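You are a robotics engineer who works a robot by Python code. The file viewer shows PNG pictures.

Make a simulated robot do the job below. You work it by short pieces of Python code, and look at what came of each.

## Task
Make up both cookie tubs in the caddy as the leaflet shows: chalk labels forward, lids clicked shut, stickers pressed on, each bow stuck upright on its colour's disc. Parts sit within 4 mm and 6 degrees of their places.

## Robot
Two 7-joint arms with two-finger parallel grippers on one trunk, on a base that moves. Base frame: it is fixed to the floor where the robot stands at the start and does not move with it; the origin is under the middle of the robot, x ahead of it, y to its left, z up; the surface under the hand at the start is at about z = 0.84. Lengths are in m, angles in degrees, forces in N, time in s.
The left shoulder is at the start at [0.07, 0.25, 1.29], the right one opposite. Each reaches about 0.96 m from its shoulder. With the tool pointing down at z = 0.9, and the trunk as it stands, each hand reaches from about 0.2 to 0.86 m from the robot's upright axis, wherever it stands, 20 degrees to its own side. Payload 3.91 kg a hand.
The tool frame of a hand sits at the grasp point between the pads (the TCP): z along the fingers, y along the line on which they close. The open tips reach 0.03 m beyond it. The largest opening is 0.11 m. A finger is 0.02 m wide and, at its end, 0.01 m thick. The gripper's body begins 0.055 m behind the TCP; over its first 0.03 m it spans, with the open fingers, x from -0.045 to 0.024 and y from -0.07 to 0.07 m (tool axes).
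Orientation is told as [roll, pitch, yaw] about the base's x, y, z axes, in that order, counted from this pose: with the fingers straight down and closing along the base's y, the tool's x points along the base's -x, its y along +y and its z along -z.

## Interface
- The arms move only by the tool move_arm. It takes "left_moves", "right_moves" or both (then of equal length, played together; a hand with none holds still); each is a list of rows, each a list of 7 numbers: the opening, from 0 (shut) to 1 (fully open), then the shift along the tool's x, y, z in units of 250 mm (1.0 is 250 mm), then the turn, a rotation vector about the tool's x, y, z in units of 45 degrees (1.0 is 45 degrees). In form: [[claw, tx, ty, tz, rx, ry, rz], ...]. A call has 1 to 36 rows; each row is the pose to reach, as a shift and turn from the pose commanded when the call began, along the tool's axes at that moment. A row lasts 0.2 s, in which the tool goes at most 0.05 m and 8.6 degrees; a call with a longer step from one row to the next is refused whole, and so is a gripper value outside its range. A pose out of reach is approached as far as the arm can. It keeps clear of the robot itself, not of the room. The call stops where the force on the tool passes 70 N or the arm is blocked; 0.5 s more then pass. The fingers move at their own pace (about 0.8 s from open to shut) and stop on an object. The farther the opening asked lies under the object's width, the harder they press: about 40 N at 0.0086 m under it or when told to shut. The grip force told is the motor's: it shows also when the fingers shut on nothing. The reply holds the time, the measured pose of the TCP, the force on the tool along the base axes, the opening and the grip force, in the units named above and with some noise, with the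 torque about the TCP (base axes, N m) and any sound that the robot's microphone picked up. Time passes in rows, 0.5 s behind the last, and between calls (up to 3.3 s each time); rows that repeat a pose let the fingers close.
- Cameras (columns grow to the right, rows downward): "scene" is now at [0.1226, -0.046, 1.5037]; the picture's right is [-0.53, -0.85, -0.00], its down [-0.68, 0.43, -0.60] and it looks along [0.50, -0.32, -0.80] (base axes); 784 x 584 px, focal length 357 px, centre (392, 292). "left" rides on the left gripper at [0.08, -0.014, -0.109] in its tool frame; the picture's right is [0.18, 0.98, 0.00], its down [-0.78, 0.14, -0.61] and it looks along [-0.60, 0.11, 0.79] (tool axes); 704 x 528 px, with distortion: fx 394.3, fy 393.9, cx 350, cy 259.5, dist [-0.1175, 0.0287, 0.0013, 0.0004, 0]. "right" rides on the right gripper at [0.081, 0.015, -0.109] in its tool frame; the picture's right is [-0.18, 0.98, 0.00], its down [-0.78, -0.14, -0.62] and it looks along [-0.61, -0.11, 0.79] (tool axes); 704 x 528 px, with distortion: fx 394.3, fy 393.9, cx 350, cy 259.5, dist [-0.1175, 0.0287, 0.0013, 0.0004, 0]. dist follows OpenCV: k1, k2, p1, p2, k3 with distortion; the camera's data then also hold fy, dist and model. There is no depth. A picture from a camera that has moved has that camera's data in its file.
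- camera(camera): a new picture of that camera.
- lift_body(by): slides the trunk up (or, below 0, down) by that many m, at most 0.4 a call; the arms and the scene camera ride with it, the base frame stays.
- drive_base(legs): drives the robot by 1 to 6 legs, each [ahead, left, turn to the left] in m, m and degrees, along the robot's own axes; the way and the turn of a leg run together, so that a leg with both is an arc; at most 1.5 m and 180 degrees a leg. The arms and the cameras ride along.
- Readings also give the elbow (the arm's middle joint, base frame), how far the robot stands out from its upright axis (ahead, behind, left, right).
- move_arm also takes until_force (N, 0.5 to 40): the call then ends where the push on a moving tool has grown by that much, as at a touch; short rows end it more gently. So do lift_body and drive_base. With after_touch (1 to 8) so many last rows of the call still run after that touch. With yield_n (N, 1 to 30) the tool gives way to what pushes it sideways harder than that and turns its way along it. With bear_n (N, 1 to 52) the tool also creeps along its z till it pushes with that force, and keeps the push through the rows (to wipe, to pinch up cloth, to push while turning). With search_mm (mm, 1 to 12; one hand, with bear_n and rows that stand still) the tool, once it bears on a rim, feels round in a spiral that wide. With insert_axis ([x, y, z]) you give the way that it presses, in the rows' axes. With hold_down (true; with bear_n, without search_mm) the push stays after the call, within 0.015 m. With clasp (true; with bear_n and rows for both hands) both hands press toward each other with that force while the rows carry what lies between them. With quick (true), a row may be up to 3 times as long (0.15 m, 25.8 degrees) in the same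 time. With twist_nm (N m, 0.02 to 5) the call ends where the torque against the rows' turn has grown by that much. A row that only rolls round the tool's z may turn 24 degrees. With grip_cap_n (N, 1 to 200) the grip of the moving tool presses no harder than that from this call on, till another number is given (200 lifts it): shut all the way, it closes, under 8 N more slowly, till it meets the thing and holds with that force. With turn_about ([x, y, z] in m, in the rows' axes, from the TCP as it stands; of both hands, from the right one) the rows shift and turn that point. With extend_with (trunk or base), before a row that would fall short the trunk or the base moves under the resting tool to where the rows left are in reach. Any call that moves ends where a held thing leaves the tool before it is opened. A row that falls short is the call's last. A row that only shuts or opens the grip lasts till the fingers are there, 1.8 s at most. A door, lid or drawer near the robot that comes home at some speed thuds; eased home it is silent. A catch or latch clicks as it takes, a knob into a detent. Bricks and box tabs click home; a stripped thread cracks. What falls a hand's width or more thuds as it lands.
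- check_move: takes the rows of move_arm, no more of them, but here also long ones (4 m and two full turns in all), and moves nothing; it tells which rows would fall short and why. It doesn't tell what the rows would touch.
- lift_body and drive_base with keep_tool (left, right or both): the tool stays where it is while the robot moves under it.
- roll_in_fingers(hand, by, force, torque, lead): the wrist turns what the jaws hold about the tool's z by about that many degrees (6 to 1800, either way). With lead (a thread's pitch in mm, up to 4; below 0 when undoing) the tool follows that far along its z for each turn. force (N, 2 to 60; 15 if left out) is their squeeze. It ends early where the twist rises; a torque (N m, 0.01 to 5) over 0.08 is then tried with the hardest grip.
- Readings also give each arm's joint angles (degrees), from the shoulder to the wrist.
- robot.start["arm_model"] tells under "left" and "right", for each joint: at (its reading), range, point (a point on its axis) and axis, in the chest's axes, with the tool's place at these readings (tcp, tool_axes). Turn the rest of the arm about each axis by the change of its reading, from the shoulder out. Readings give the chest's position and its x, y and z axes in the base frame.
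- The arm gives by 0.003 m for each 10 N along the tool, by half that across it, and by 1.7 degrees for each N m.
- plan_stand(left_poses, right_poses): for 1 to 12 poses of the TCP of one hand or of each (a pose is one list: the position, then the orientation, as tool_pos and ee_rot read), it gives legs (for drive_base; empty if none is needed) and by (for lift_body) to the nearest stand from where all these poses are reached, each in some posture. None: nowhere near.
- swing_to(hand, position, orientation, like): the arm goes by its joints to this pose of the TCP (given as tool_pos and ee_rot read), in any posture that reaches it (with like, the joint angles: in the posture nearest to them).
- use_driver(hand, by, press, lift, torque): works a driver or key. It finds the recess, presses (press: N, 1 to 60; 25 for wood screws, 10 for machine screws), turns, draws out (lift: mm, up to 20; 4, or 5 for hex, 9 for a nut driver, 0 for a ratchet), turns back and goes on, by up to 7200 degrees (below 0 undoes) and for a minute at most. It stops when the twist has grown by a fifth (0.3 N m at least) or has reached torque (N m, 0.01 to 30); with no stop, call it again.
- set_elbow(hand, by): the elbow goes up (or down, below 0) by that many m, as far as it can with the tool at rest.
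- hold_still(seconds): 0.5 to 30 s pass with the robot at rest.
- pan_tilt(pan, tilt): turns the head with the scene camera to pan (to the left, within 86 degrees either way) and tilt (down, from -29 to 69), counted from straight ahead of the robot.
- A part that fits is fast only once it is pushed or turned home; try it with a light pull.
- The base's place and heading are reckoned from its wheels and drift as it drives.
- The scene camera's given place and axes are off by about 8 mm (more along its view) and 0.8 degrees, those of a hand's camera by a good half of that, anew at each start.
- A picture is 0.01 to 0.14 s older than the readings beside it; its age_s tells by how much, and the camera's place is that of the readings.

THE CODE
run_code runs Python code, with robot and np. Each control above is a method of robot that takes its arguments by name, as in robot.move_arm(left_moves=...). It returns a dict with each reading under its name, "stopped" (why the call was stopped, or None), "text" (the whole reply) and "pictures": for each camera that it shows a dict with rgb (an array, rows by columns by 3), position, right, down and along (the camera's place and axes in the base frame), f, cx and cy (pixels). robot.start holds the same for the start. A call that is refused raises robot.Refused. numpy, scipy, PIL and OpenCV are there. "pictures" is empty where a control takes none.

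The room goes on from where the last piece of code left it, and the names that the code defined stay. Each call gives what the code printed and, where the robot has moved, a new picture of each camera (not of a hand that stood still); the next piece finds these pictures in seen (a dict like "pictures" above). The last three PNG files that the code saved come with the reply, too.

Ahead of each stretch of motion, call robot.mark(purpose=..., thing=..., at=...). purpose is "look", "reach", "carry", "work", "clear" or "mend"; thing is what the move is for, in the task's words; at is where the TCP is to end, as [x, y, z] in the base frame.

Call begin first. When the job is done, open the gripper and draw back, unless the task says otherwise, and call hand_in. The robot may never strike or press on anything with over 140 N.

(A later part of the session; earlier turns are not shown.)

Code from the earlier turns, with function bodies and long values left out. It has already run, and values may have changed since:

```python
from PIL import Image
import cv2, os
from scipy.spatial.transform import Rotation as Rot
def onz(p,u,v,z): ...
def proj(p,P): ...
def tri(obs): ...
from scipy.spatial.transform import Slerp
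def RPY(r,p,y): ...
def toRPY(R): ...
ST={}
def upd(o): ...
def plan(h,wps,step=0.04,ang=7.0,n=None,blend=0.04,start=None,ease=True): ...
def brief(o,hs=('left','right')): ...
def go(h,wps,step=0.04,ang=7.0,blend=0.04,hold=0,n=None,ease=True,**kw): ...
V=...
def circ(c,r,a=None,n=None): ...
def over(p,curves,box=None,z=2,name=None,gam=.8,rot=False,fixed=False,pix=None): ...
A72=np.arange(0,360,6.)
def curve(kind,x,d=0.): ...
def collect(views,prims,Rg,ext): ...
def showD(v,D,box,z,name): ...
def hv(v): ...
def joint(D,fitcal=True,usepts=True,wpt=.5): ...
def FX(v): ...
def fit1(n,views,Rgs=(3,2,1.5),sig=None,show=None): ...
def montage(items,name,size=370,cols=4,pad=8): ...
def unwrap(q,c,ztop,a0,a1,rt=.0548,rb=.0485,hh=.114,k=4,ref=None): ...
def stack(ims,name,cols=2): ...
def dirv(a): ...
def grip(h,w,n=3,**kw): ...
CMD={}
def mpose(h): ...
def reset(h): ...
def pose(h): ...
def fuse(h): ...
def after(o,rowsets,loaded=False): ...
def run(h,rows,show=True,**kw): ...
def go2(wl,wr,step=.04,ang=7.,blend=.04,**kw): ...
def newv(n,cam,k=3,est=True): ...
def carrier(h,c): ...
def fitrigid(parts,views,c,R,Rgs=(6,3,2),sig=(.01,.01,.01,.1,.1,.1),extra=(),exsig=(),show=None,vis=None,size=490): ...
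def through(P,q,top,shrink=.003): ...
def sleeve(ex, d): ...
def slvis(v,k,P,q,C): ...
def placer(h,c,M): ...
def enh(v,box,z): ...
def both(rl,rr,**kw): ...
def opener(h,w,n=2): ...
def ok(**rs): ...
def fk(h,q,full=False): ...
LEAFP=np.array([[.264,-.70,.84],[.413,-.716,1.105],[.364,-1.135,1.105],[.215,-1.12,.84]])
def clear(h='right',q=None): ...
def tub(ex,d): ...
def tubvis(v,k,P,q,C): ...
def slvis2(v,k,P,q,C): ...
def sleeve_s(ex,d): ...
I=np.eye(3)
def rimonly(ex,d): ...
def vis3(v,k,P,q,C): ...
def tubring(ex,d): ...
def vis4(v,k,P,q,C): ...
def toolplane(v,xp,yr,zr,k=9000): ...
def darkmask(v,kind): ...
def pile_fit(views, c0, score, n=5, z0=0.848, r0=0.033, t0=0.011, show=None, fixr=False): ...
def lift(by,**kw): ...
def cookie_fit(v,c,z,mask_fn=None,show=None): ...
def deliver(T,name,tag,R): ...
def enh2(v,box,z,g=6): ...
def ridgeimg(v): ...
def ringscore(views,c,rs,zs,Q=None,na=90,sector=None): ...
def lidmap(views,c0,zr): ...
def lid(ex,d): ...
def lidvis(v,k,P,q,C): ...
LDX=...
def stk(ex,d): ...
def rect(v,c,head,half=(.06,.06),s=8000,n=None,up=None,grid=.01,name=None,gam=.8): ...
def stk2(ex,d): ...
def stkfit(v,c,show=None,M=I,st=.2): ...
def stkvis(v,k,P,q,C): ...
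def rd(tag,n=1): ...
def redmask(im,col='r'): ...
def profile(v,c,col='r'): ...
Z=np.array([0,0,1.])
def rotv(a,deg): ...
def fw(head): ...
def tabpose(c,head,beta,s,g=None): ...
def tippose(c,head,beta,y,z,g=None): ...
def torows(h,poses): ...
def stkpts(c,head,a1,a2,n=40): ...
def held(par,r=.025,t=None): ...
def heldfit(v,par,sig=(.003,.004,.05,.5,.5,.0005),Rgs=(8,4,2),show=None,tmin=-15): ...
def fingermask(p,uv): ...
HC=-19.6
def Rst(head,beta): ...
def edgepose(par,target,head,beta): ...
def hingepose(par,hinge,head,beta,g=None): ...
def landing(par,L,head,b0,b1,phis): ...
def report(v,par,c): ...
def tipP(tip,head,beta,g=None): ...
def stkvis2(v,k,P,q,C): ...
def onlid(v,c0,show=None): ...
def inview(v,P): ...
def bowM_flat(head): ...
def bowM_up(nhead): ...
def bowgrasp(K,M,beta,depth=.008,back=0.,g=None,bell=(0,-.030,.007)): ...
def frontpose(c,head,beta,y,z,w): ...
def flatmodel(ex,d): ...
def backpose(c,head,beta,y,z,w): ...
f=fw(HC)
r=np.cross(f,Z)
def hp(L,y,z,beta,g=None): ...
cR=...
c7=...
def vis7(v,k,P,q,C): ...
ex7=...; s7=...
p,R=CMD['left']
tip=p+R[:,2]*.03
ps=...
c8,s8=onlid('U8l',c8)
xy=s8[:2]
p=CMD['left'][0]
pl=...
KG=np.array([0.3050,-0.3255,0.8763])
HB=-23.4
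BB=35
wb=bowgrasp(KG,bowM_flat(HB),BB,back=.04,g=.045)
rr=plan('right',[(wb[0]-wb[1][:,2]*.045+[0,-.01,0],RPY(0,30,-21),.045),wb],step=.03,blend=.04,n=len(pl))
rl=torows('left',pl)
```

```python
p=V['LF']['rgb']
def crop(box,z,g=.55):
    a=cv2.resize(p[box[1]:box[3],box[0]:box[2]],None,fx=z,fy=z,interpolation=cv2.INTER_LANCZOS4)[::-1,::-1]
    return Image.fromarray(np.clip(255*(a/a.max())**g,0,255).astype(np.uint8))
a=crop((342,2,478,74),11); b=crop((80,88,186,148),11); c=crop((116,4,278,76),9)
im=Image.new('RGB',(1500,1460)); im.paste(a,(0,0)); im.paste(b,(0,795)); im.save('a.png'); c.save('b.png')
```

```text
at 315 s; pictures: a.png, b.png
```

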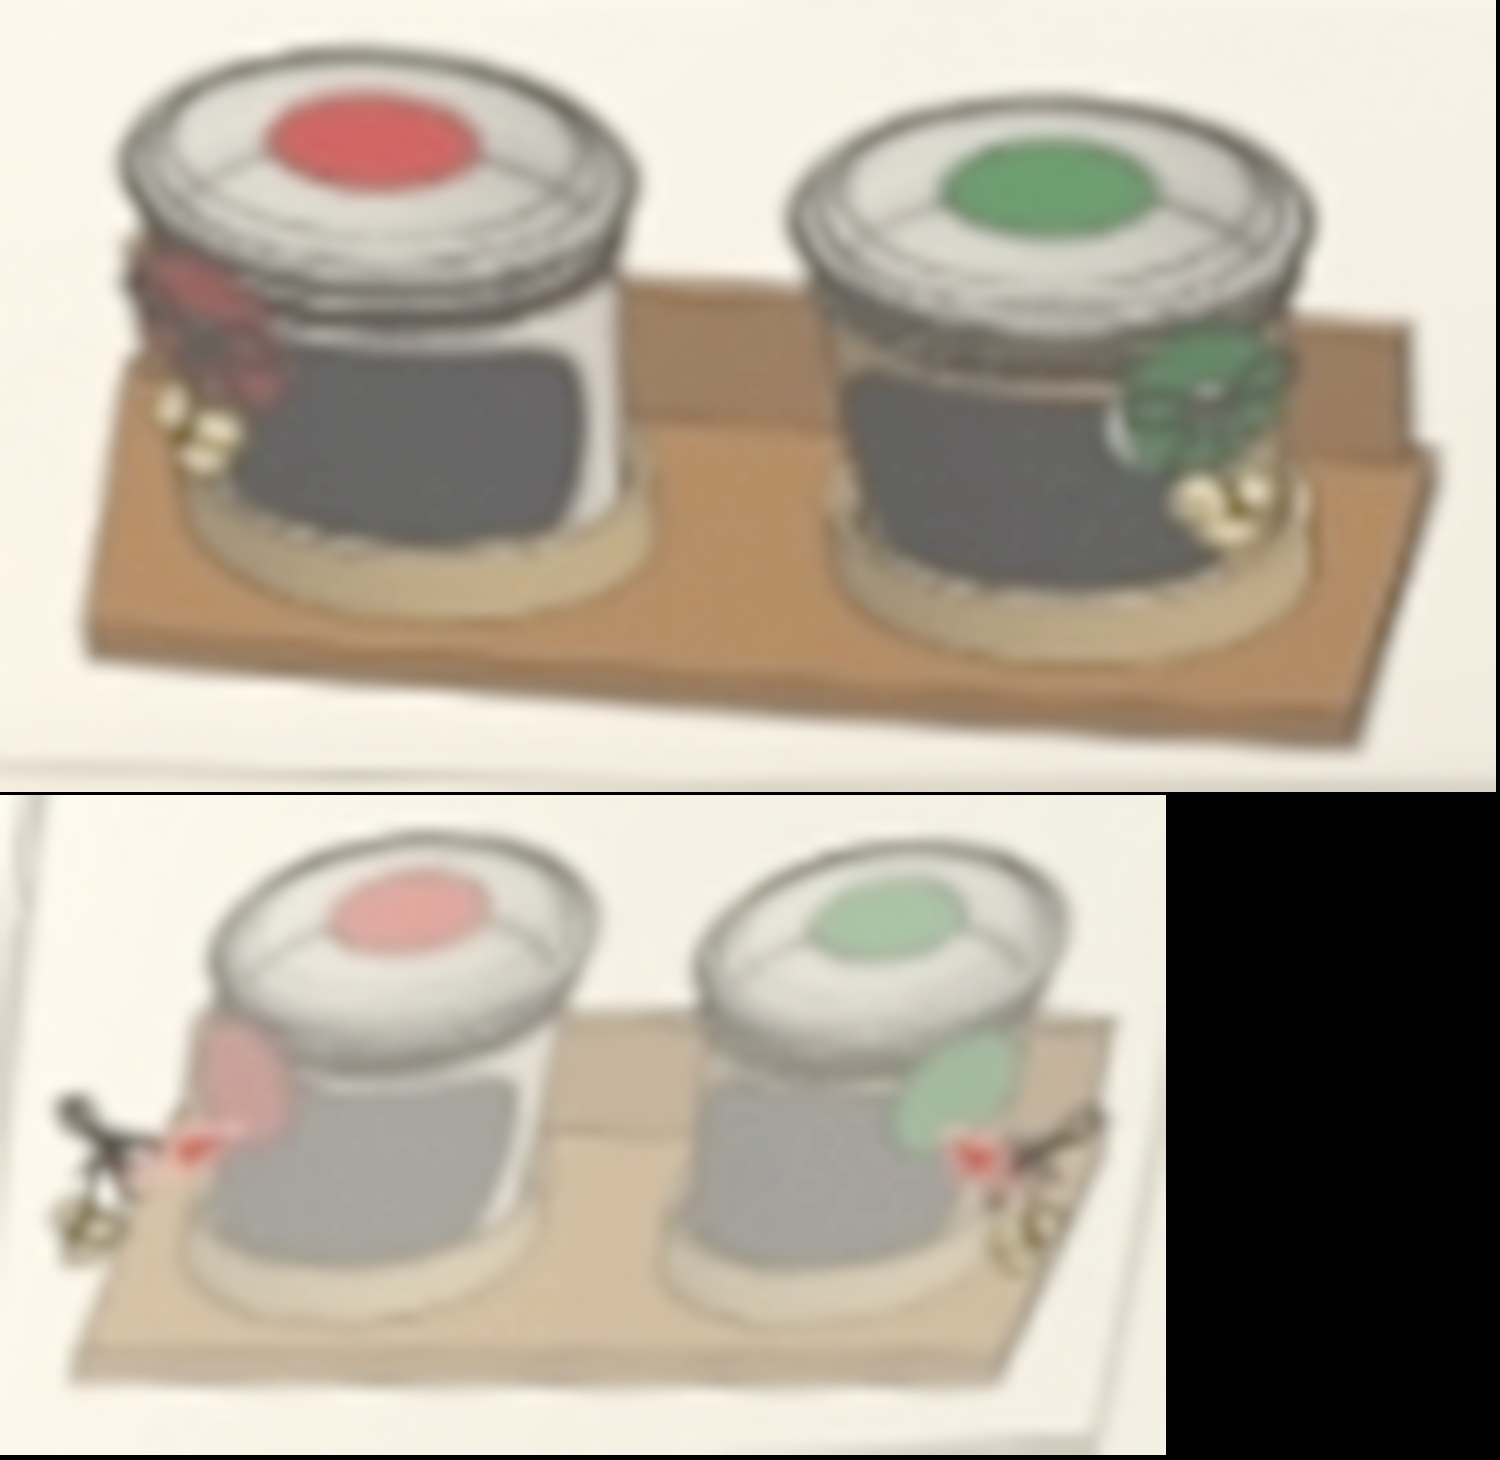

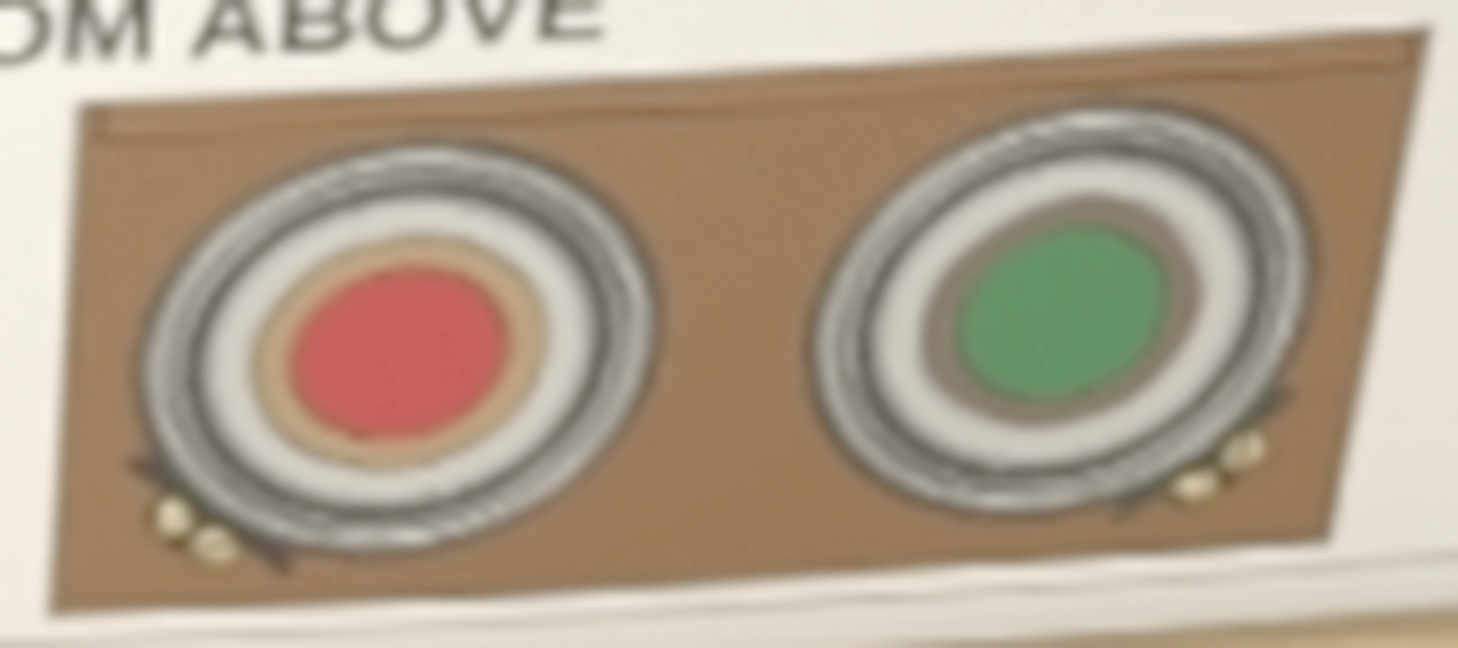

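```python
fb=fw(HB); rb=np.cross(fb,Z)
KG=KG+rb*.0030+fb*.0009; KG[2]=0.877
Mb=bowM_flat(HB); BELL=(-.0003,-.0297,.0075)
wg=bowgrasp(KG,Mb,BB,depth=.009,bell=BELL,g=.04)
robot.mark(purpose='reach',thing='green bow',at=[float(x) for x in wg[0]])
o=go('right',[(wg[0]-wg[1][:,2]*.02,wg[1],.042),wg],step=.014,blend=.01)
newv('V1r','right',k=2)
a=rect('V1r',KG+[0,0,.004]-fb*.015,HB,half=(.04,.04),s=9000)
o=grip('right',0.015,n=3,grip_cap_n=25)
newv('V2r','right',k=2,est=False)
b_=rect('V2r',KG+[0,0,.004]-fb*.015,HB,half=(.04,.04),s=9000)
im=Image.new('RGB',(1440,720)); im.paste(a,(0,0)); im.paste(b_,(720,0)); im.save('a.png')
```

```text
t 316.2 stopped: None
right [0.2889, -0.3205, 0.9018] [0.1, 35.2, -23.3] F [-0.1, -0.2, 0.4] T [0.04, 0.03, -0.03] open 0.0413 grip 0.0 q [33.9, 38.8, -85.7, 121.6, 71.6, -88.7, 85.2] elb [0.214, -0.6854, 1.0975]
  > right joints allow a turn about the tool's z of: [90.0, -260.0]
  > stops so far: 1
  est [ 0.2886 -0.3211  0.9017] [  0.   35.1 -23.4]
t 317.8 stopped: None
right [0.2899, -0.3211, 0.9011] [0.4, 34.9, -23.3] F [0.1, 0.1, 0.1] T [0.01, 0.02, 0.03] open 0.0253 grip 23.8 q [33.8, 39.1, -85.6, 121.8, 71.3, -88.4, 85.2] elb [0.212, -0.6862, 1.098]
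  > right joints allow a turn about the tool's z of: [90.0, -260.0]
  > stops so far: 1
  est [ 0.289  -0.3211  0.9016] [  0.1  35.  -23.4]
at 318 s; pictures: scene, right, a.png
```

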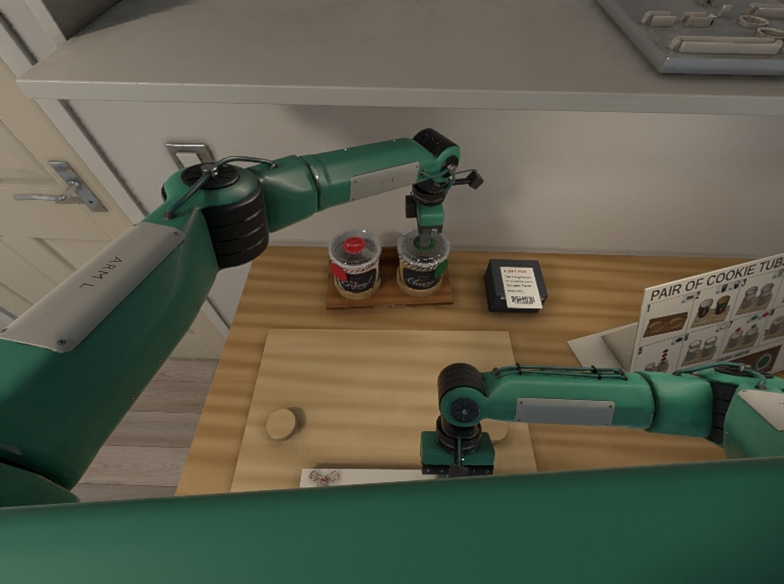

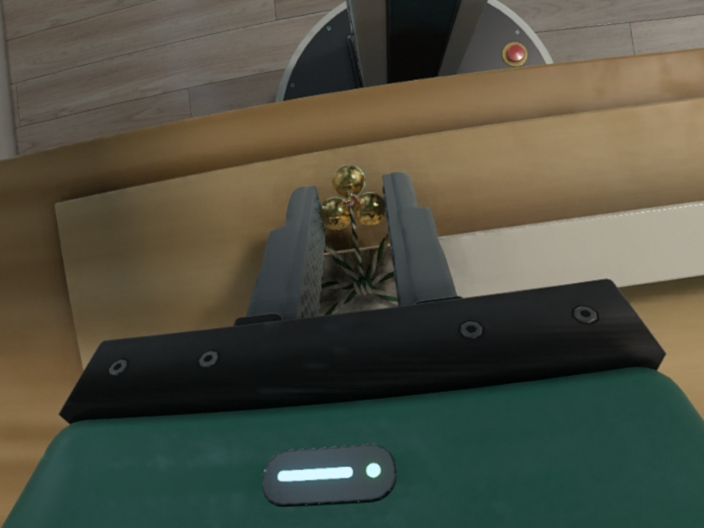

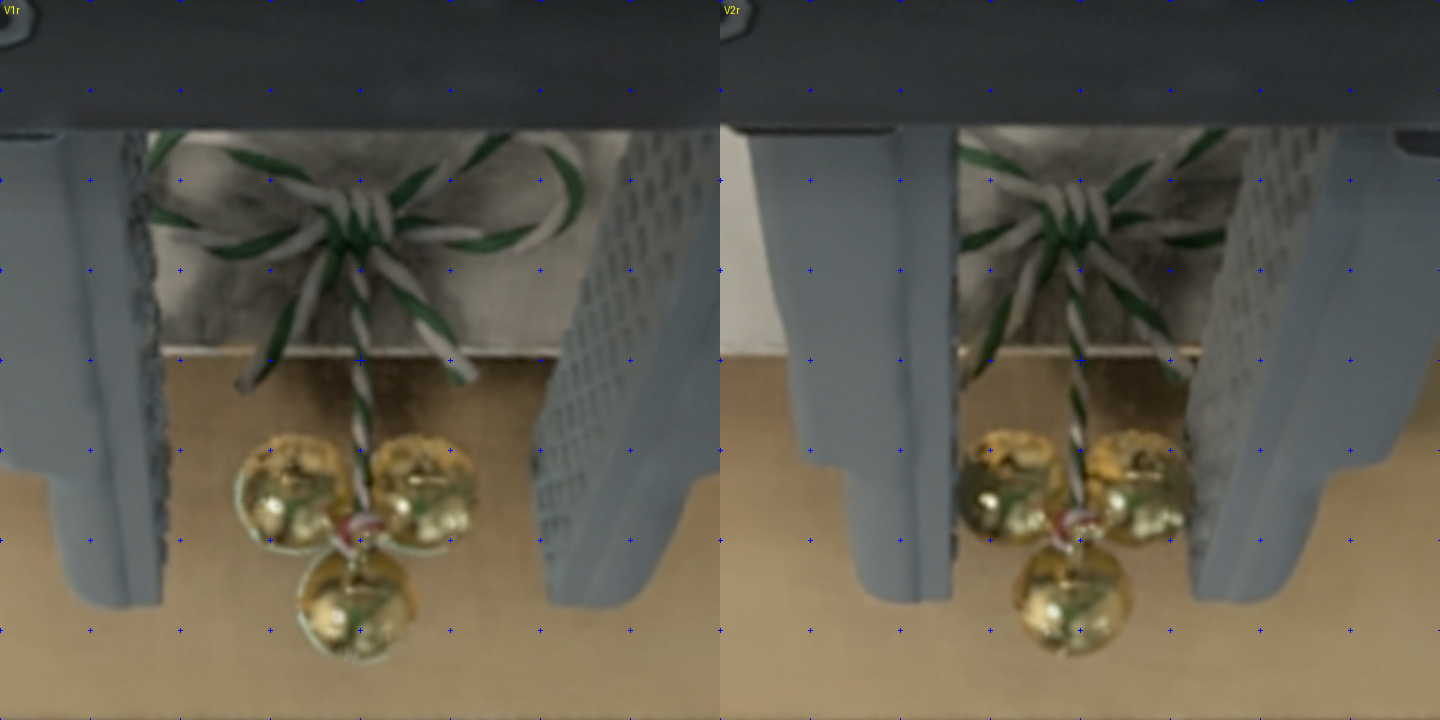

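```python
GB=(V['V2r']['tp'].copy(),V['V2r']['tR'].copy())
p,R=CMD['right']
robot.mark(purpose='work',thing='lift the green bow off the bar',at=[float(x) for x in p+[0,0,.012]])
o=run('right',torows('right',[(p+[0,0,z/1000],R,None) for z in (1,2,3.5,5,8,12)]),until_force=6)
newv('V3r','right',k=2,est=False)
a=over(V['V2r'],[],box=(290,150,430,320),z=5); b_=over(V['V3r'],[],box=(290,150,430,320),z=5)
im=Image.new('RGB',(1400,850)); im.paste(a,(0,0)); im.paste(b_,(700,0)); im.save('a.png')
```

```text
t 319.5 stopped: None
right [0.2884, -0.3211, 0.9136] [0.3, 34.8, -23.3] F [-0.4, -0.5, 0.5] T [0.0, -0.04, 0.0] open 0.0253 grip 23.3 q [34.4, 39.2, -85.0, 123.4, 72.1, -89.4, 86.4] elb [0.2115, -0.6905, 1.1027]
  > right joints allow a turn about the tool's z of: [90.0, -260.0]
  > stops so far: 1
  est [ 0.2888 -0.3211  0.9136] [  0.2  35.  -23.3]
at 320 s; pictures: scene, right, a.png
```

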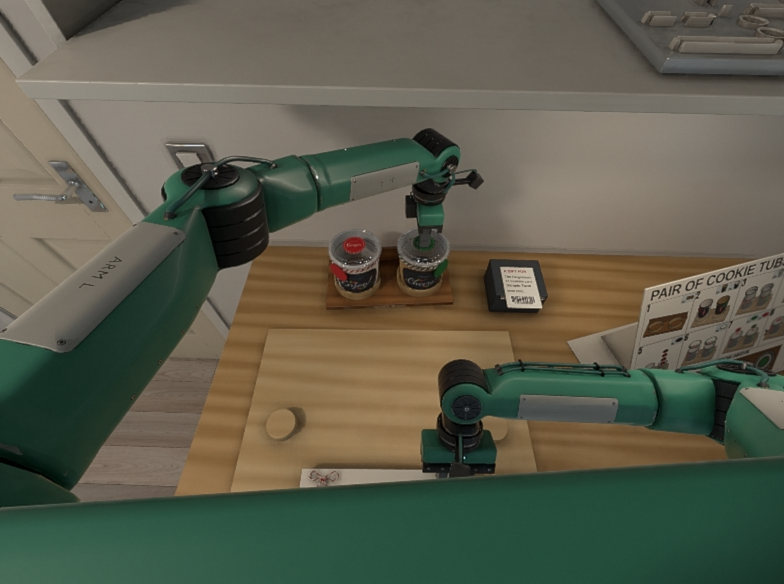

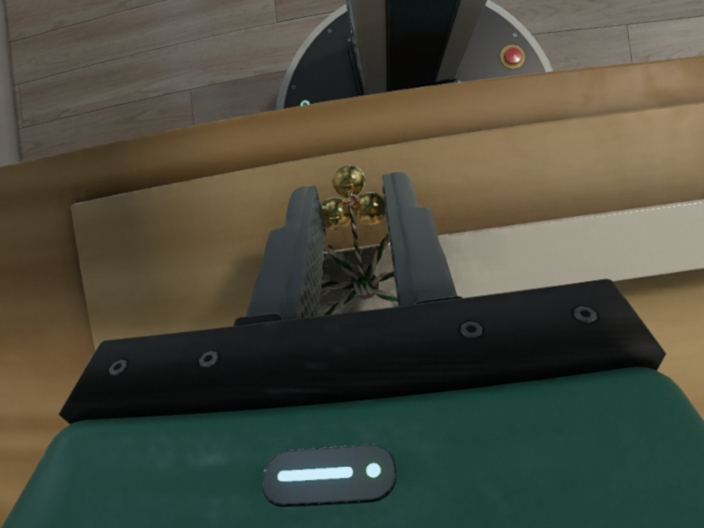

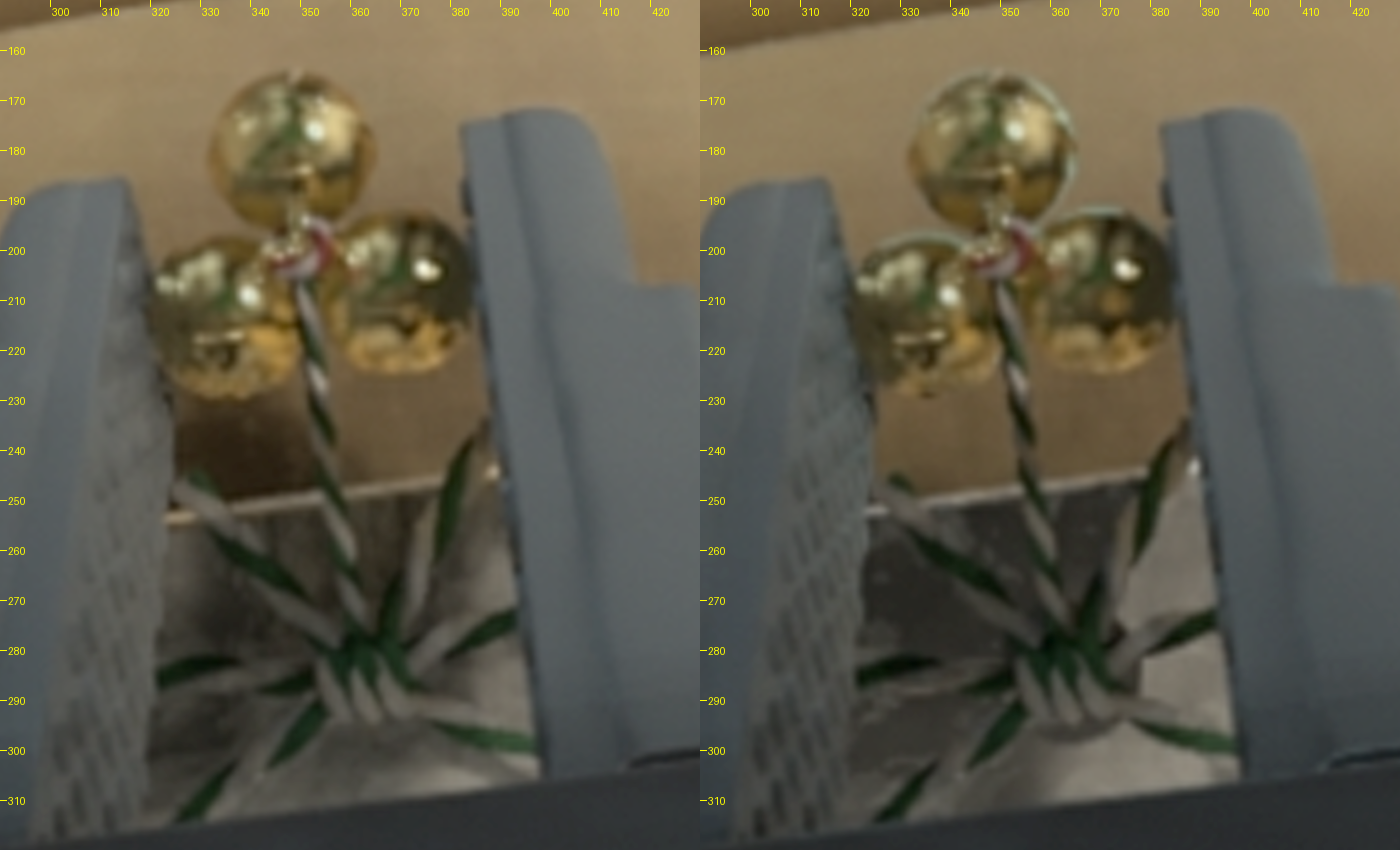

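```python
newv('V3l','left',k=3,est=False); newv('V3s','scene',k=4)
DR=np.array([*c8[:2],0.9455])+fw(-157)*.0588
def disc(c,nh,r_=.024): 
    M=bowM_up(nh); t=np.radians(A72); return np.array(c)+r_*(np.outer(np.cos(t),M[:,0])+np.outer(np.sin(t),M[:,1]))
ims=[over(V['U8l'],[disc(DR,-157)],box=(410,30,510,130),z=5),over(V['P4r'],[disc(DR,-157)],box=(240,0,340,100),z=5),over(V['V3s'],[disc(DR,-157)],box=(400,225,470,295),z=7.14)]
im=Image.new('RGB',(1500,500)); [im.paste(a,(500*i,0)) for i,a in enumerate(ims)]; im.save('a.png')
ims=[over(V['P4r'],[],box=(0,0,180,180),z=3.5),over(V['T0r' if False else 'U8l'],[],box=(0,0,180,180),z=3.5),over(V['S7s'],[],box=(470,240,560,330),z=7)]
im=Image.new('RGB',(1260,630)); im.paste(ims[0],(0,0)); im.paste(over(V['P0s'],[],box=(470,240,560,330),z=7),(630,0)); im.save('b.png')
```

```text
at 320 s; pictures: a.png, b.png
```

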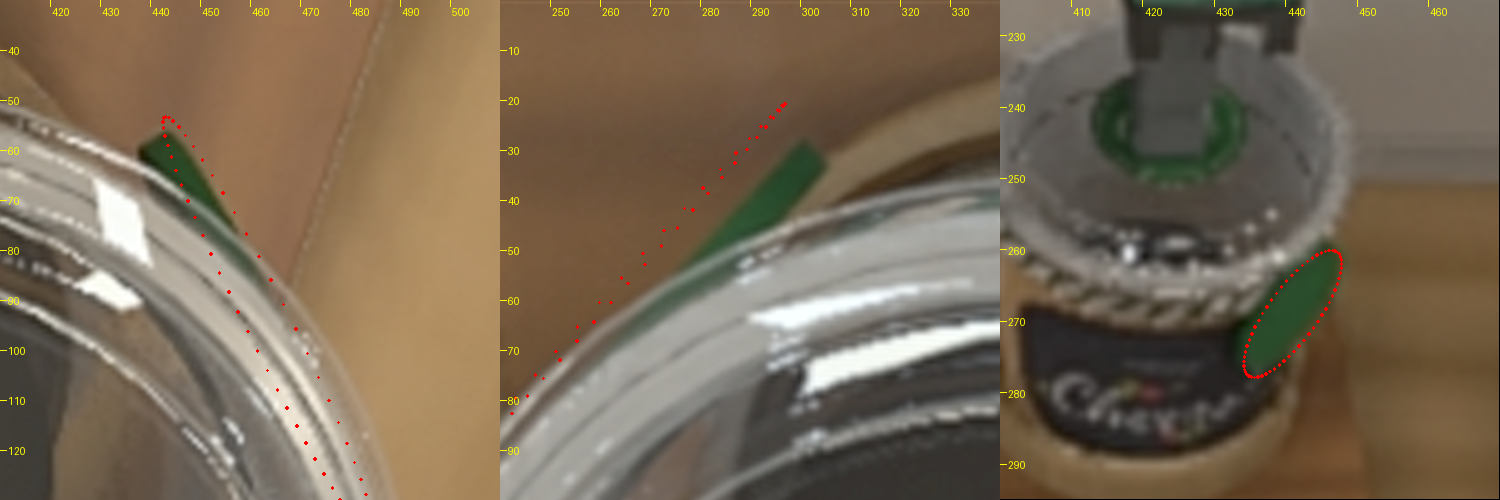

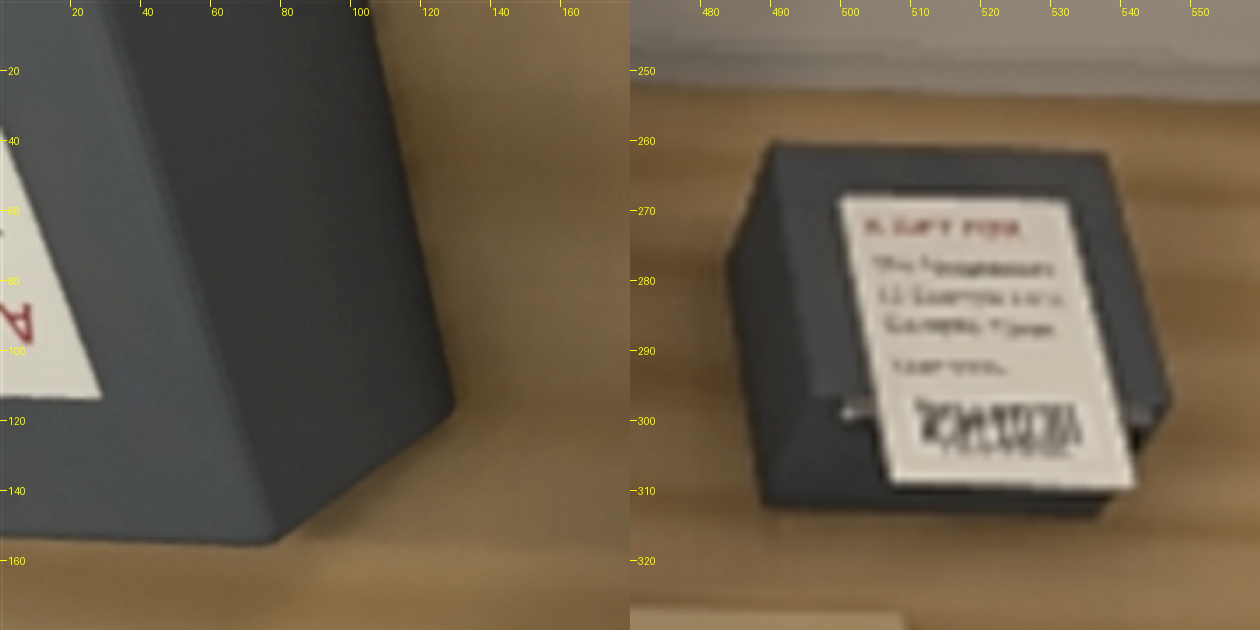

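```python
X,e=tri([(FX('P4r'),78,155),(FX('P0s'),490,260.5)]); print(X,e)
X2,e=tri([(FX('P4r'),130,117),(FX('P0s'),483.5,278)]); print(X2,e)
qs=FX('P0s')
for uv in ((496,297),(547,298),(507,310),(542,310)): print(uv,onz(qs,*uv,X[2]).round(3))
print('front bottom',onz(qs,489,312.5,.84).round(3))
DR=np.array([0.7422,-0.4778,0.9455])+fw(-157)*.0585
def bowtool(K,M,K0,M0,G):
    T=M@M0.T; return (np.array(K)+T@(G[0]-K0),T@G[1],None)
GB=(np.array([0.2888,-0.3211,0.9016]),V['V1r']['tR'].copy())
wf=bowtool(DR,bowM_up(-157),KG,Mb,GB); print(wf[0],toRPY(wf[1]))
for nm,x in (('cam',[.08,.015,-.109]),('cam low',[.10,0,-.09]),('body -y',[.024,-.07,-.055]),('body -y far',[.03,-.07,-.13]),('body +y',[.024,.07,-.055]),('wrist',[0,0,-.19])): print(nm,(wf[0]+wf[1]@np.array(x)).round(3))
```

```text
[ 0.6942 -0.6455  0.9062] [array([-0.6,  0.6]), array([-0.1,  0.2])]
[ 0.6939 -0.644   0.836 ] [array([-1. ,  0.7]), array([-0.3,  0.2])]
(496, 297) [ 0.595 -0.6    0.906]
(547, 298) [ 0.547 -0.707  0.906]
(507, 310) [ 0.555 -0.603  0.906]
(542, 310) [ 0.525 -0.676  0.906]
front bottom [ 0.595 -0.599  0.84 ]
[ 0.6655 -0.5097  0.928 ] [ -0.0185 -54.95    23.0355]
cam [ 0.535 -0.549  0.925]
cam low [ 0.545 -0.561  0.898]
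body -y [ 0.639 -0.597  0.94 ]
body -y far [ 0.579 -0.622  0.978]
body +y [ 0.584 -0.468  0.94 ]
wrist [ 0.522 -0.571  1.037]
at 320 s; pictures: none, as the robot has not moved
```

```python
NH=-157.
plG=lambda K,nh=None: bowtool(K,bowM_up(NH if nh is None else nh),KG,Mb,GB)
wh=plG(DR+fw(NH)*.04+[0,0,.05])
p,R=CMD['right']
sl=Slerp([0,1],Rot.from_matrix([R,wh[1]]))
rows=plan('right',[(p+[0.025,-0.01,0.045],sl(.12).as_matrix(),None),([0.47,-0.44,0.99],sl(.65).as_matrix(),None),wh],step=.035,ang=7.5,blend=.06)
if ok(right=rows):
    robot.mark(purpose='carry',thing='green bow',at=[float(x) for x in plG(DR)[0]])
    o=run('right',rows); print(clear('right'),ST['left_force'],ST['left_tool_pos'])
    newv('V4r','right',k=3); newv('V4l','left',k=2,est=False)
    over(V['V4r'],[disc(DR,NH)],box=(230,20,480,320),z=3.5,name='a.png',rot=True)
```

```text
{'right': 16} every row is in reach
t 323.6 stopped: None
right [0.6289, -0.524, 0.9794] [-0.1, -54.9, 23.2] F [-0.1, -0.1, 0.1] T [0.01, -0.03, 0.01] open 0.0253 grip 23.1 q [46.8, 55.8, -78.8, 107.0, 33.4, -21.0, 30.4] elb [0.1827, -0.7659, 1.2021]
  > right joints allow a turn about the tool's z of: [220.0, -310.0]
  > stops so far: 1
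  est [ 0.6287 -0.525   0.9783] [ -0.  -54.9  23.1]
(np.float64(0.082), np.float64(0.255)) [-1.1, -0.1, 11.2] [0.7392, -0.4782, 1.0185]
at 324 s; pictures: scene, right, a.png
```

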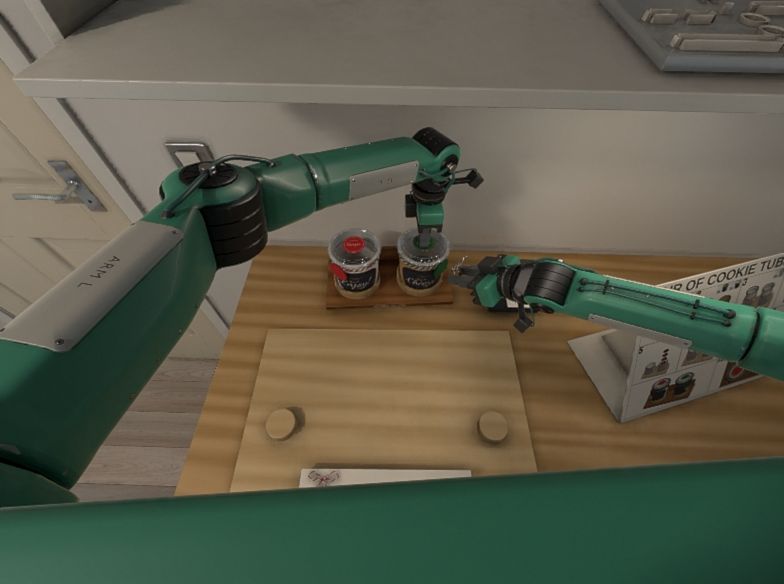

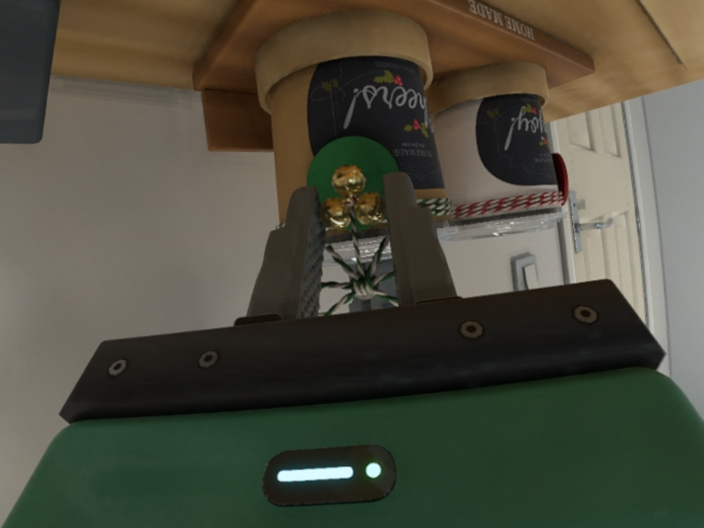

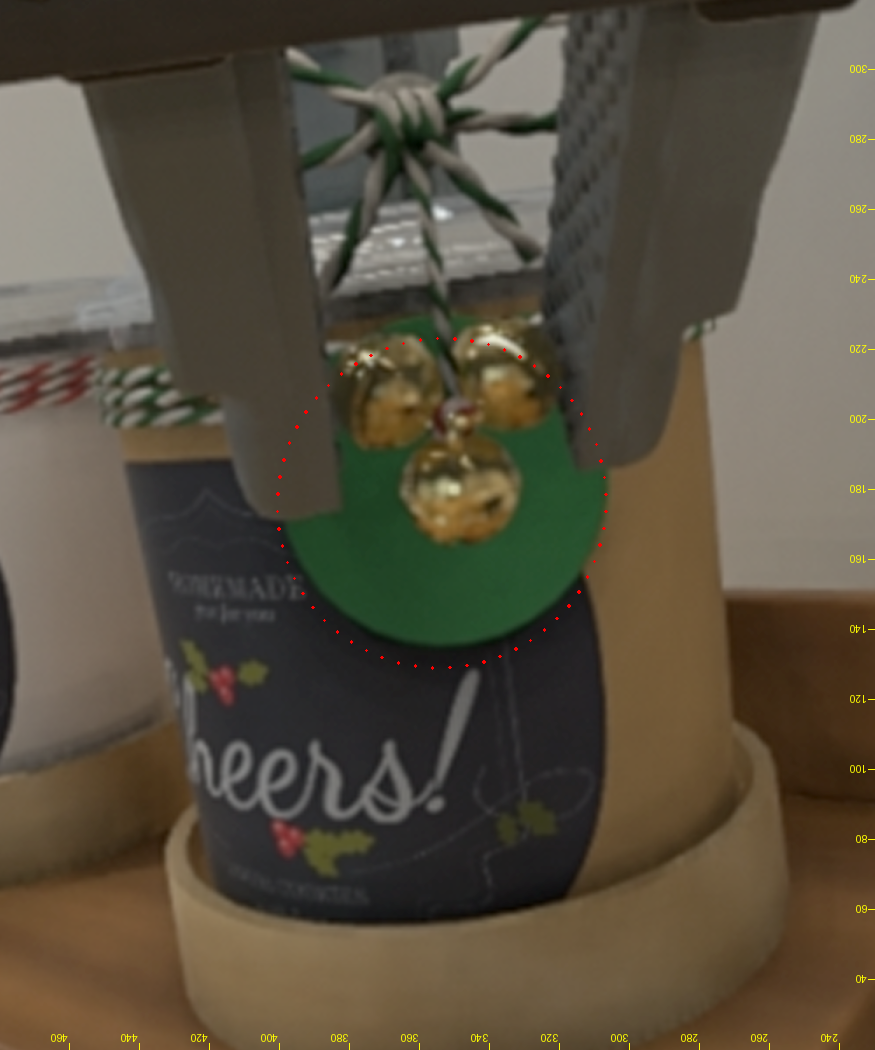

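```python
def discm(ex,d):
    t=np.radians(A72+d); return [(np.stack([ex[0]*np.cos(t),ex[0]*np.sin(t),0*t],1),'edge')]
def dvis(v,k,P,q,C):
    uv=proj(q,P); return uv[:,1]<np.interp(uv[:,0],[300,410],[184,168])
dc,dM,dex=fitrigid(discm,['V4r'],DR+[0,0,.003],bowM_up(NH),extra=[.024],exsig=[1e-5],sig=(.004,.004,.01,1e-3,1e-3,1e-3),Rgs=(6,3,2),vis=dvis)
print('lateral, up, out mm',((dc-DR)@bowM_up(NH)*1000).round(1))
Kh=DR+fw(NH)*.04+[0,0,.05]
tp,tR=V['V4r']['tp'],V['V4r']['tR']
T=tR@GB[1].T; Kn=tp+T@(KG-GB[0]); Mn=T@Mb
rect('V4r',Kn,0,half=(.016,.016),s=25000,n=Mn[:,2],up=Mn[:,1],grid=.002,name='a.png',gam=.6)
q=ST['right_joint angles']; p_,R_,pts=fk('right',q,True); S_,E_,W_=pts[1],pts[3],pts[5]; print(S_,E_,W_)
l1,l2=np.linalg.norm(E_-S_),np.linalg.norm(W_-E_)
a,b=np.meshgrid(np.linspace(0,1,40),np.linspace(0,1,40)); Lf=LEAFP[0]+np.outer(a.ravel(),LEAFP[1]-LEAFP[0])+np.outer(b.ravel(),LEAFP[3]-LEAFP[0])
def swivel(Wr):
    d=np.linalg.norm(Wr-S_); u=(Wr-S_)/d; x=(l1*l1-l2*l2+d*d)/(2*d); rr_=np.sqrt(l1*l1-x*x); e1=E_-S_-u*((E_-S_)@u); e1/=np.linalg.norm(e1); e2=np.cross(u,e1)
    for an in (-30,-20,-10,0,10,20,30):
        El=S_+u*x+rr_*(np.cos(np.radians(an))*e1+np.sin(np.radians(an))*e2); sgm=np.concatenate([np.linspace(S_,El,30),np.linspace(El,Wr,40)])
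        print('  ',an,El.round(3),np.linalg.norm(sgm[:,None]-Lf[None],axis=2).min().round(3))
for dK in (np.zeros(3),-fw(NH)*.02+[0,0,-.047],-fw(NH)*.04+[0,0,-.047]): print(dK); swivel(W_+dK)
```

```text
c [ 0.6883 -0.5017  0.9488] axis [-0.9205 -0.3907 -0.    ] heading -67.0 ex [0.024] sd mm/deg [1.6 0.6 0.5] [0.1 0.1 0.1] [0.] cost 1.0 [('V4r', 0, 25)]
lateral, up, out mm [0.9 3.3 0.4]
[ 0.1189 -0.4033  1.3646] [ 0.1808 -0.7643  1.2026] [ 0.4825 -0.5824  1.0879]
[0. 0. 0.]
   -30 [ 0.271 -0.772  1.326] 0.094
   -20 [ 0.238 -0.778  1.287] 0.085
   -10 [ 0.208 -0.775  1.245] 0.081
   0 [ 0.181 -0.764  1.203] 0.082
   10 [ 0.158 -0.746  1.16 ] 0.087
   20 [ 0.14  -0.719  1.119] 0.094
   30 [ 0.127 -0.687  1.082] 0.102
[ 0.0184  0.0078 -0.047 ]
   -30 [ 0.303 -0.753  1.298] 0.08
   -20 [ 0.269 -0.76   1.263] 0.07
   -10 [ 0.238 -0.759  1.225] 0.068
   0 [ 0.209 -0.751  1.187] 0.072
   10 [ 0.184 -0.734  1.149] 0.078
   20 [ 0.163 -0.71   1.111] 0.087
   30 [ 0.148 -0.68   1.077] 0.097
[ 0.0368  0.0156 -0.047 ]
   -30 [ 0.313 -0.746  1.291] 0.085
   -20 [ 0.282 -0.753  1.256] 0.072
   -10 [ 0.252 -0.752  1.219] 0.068
   0 [ 0.225 -0.743  1.18 ] 0.071
   10 [ 0.201 -0.726  1.142] 0.078
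   20 [ 0.181 -0.703  1.106] 0.087
   30 [ 0.166 -0.673  1.072] 0.099
at 324 s; pictures: a.png
```

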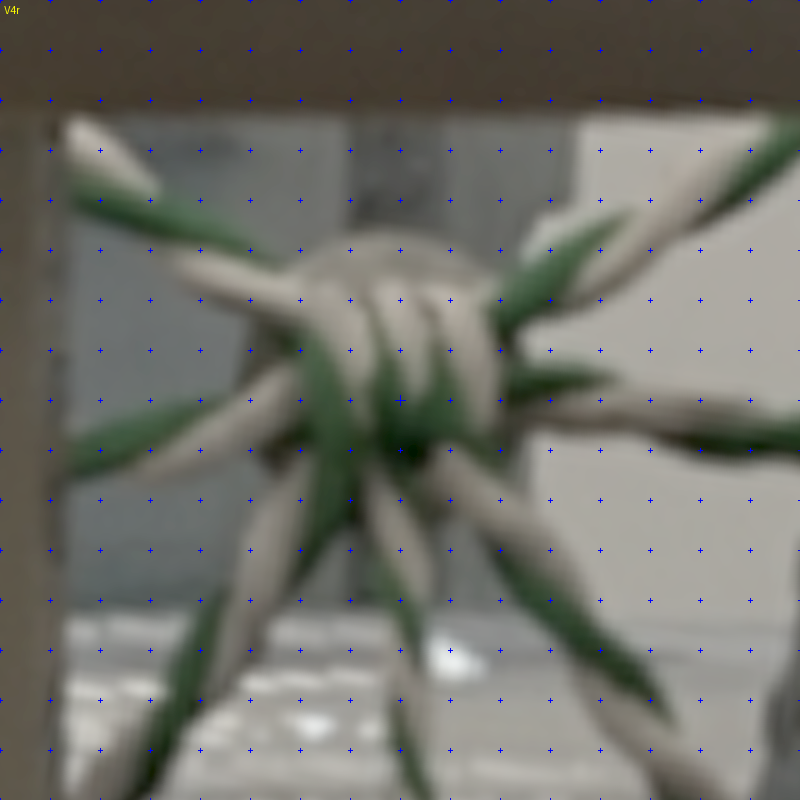

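```python
DRc=dc-fw(NH)*((dc-DR)@fw(NH))
KGp=KG+Mb@np.array([-.0006,.0010,0])
plG=lambda K,nh=None: bowtool(K,bowM_up(NH if nh is None else nh),KGp,Mb,GB)
robot.mark(purpose='carry',thing='green bow',at=[float(x) for x in plG(DRc)[0]])
o=robot.set_elbow(hand='right',by=-0.07); upd(o); brief(o,('right',)); print(clear('right'))
n_=fw(NH)
o=go('right',[plG(DRc+n_*.026+[0,0,.008]),plG(DRc+n_*.010)],step=.016,blend=.015)
print(clear('right'),ST['left_force'])
newv('V5r','right',k=3); newv('V5l','left',k=3,est=False); newv('V5s','scene',k=4)
a=over(V['V5r'],[disc(DRc,NH)],box=(270,130,450,330),z=4,rot=True); b_=over(V['V5l'],[disc(DRc,NH)],box=(400,10,580,210),z=4)
im=Image.new('RGB',(1440,800)); im.paste(a,(0,0)); im.paste(b_,(720,0)); im.save('a.png')
```

```text
t 324.9 stopped: None
right [0.6293, -0.5235, 0.9793] [-0.2, -54.9, 23.2] F [0.4, -0.6, 0.5] T [0.0, 0.04, -0.01] open 0.0253 grip 23.0 q [27.1, 50.2, -52.4, 106.8, 46.6, -30.1, 5.5] elb [0.1467, -0.7287, 1.1347]
  > stops so far: 1
(np.float64(0.092), np.float64(0.29))
t 326.6 stopped: None
right [0.6557, -0.513, 0.9288] [-0.1, -54.9, 23.2] F [-0.4, -0.1, -0.6] T [-0.02, -0.03, 0.0] open 0.0253 grip 23.5 q [28.0, 44.1, -55.3, 97.7, 46.5, -26.4, 1.7] elb [0.1719, -0.7065, 1.1091]
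  > right joints allow a turn about the tool's z of: [230.0, -320.0]
  > stops so far: 1
  est [ 0.6566 -0.5145  0.9299] [ -0.  -54.9  23.1]
(np.float64(0.089), np.float64(0.325)) [0.3, -0.8, 11.2]
at 327 s; pictures: scene, right, a.png
```

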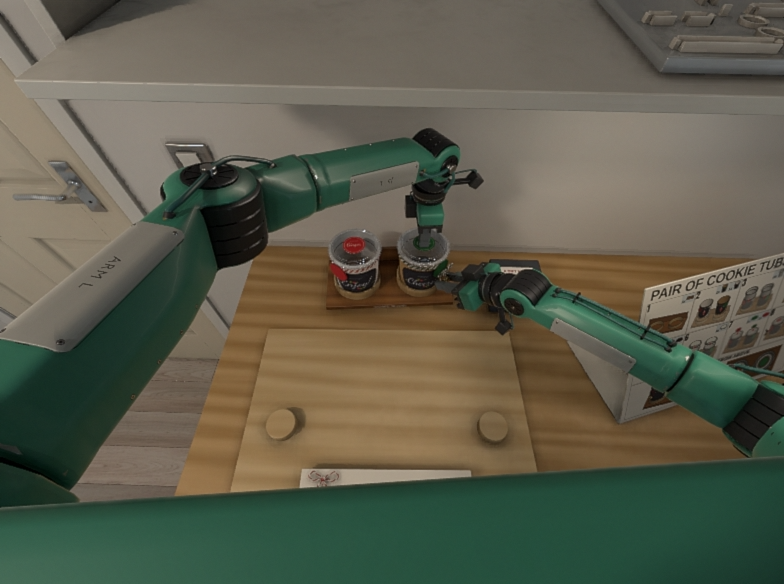

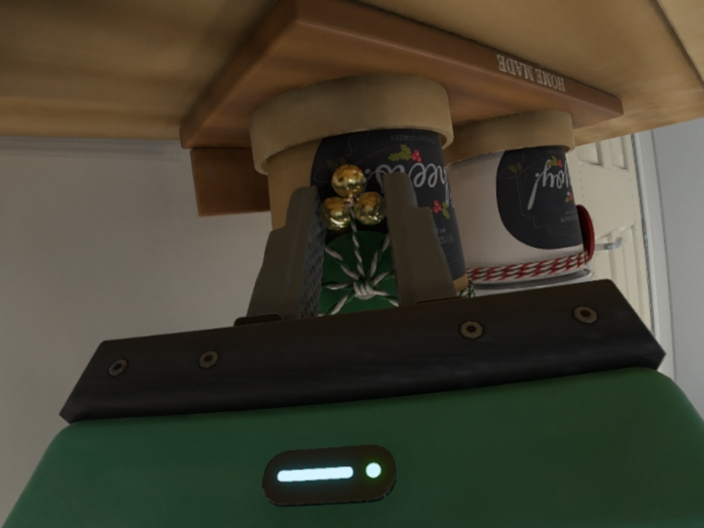

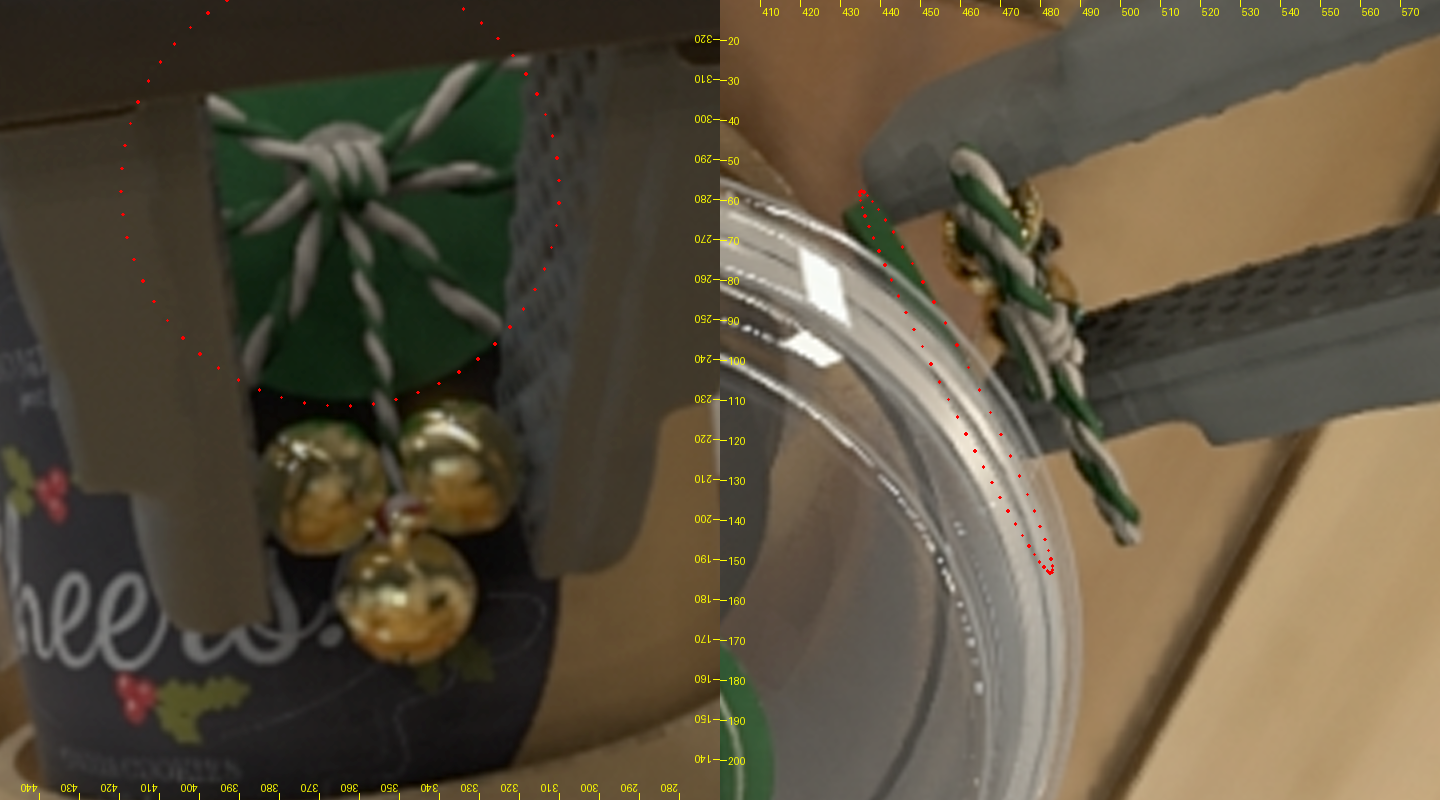

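```python
def dvis2(v,k,P,q,C):
    uv=proj(q,P); return (uv[:,1]<255)&(uv[:,0]>328)&(uv[:,0]<385)&(np.abs(uv[:,0]-354)>4)
def discm2(ex,d):
    t=np.radians(np.arange(225,316,1.5)+d); return [(np.stack([ex[0]*np.cos(t),ex[0]*np.sin(t),0*t],1),'edge')]
dc5,_,_=fitrigid(discm2,['V5r'],DRc,bowM_up(NH),extra=[.024],exsig=[1e-5],sig=(.002,.002,.003,1e-3,1e-3,1e-3),Rgs=(4,3,2),vis=dvis2,show='b.png',size=600)
d=(dc5-DRc)@bowM_up(NH); print('lateral, up, out mm',(d*1000).round(1))
DR5=DRc+bowM_up(NH)@np.array([np.clip(d[0],-.0015,.0015)*.7,d[1],0])
robot.mark(purpose='work',thing='press the green bow on the green disc',at=[float(x) for x in plG(DR5)[0]])
o=run('right',torows('right',[plG(DR5+n_*x/1000) for x in (7,4,2,0,-2,-4,-6,-8)]),until_force=4)
newv('V6r','right',k=2,est=False); newv('V6l','left',k=2,est=False); print(ST['left_force'])
a=over(V['V6r'],[],box=(270,130,450,330),z=4,rot=True); b_=over(V['V6l'],[],box=(400,10,580,210),z=4)
im=Image.new('RGB',(1440,800)); im.paste(a,(0,0)); im.paste(b_,(720,0)); im.save('a.png')
```

```text
c [ 0.6887 -0.5019  0.9494] axis [-0.9205 -0.3907  0.    ] heading -67.0 ex [0.024] sd mm/deg [1.9 0.6 0.1] [0.1 0.1 0.1] [0.] cost 0.2 [('V5r', 0, 35)]
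lateral, up, out mm [0.3 0.6 0.1]
  (pose reset; off by [-0.0072 -0.0034 -0.001 ] 0.1 )
t 328.1 stopped: stopped in row 5 (right hand): the force on the tool changed by as much as was asked; the commanded pose now lies on the row's line, as far along as the tool got
right [0.6663, -0.5116, 0.9299] [-0.1, -54.9, 23.2] F [-0.1, -0.7, 0.4] T [-0.02, 0.03, -0.01] open 0.0253 grip 23.5 q [28.9, 43.3, -55.4, 97.0, 46.6, -26.9, 1.6] elb [0.1783, -0.703, 1.1076]
  > right joints allow a turn about the tool's z of: [230.0, -320.0]
  > stops so far: 1
  > stopped in row 5 (right hand): the force on the tool changed by as much as was asked; the commanded pose now lies on the row's line, as far along as the tool got
  est [ 0.6663 -0.5116  0.9299] [ -0.1 -54.9  23.2]
[-0.1, 0.0, 1.0]
at 328 s; pictures: scene, right, b.png, a.png
```

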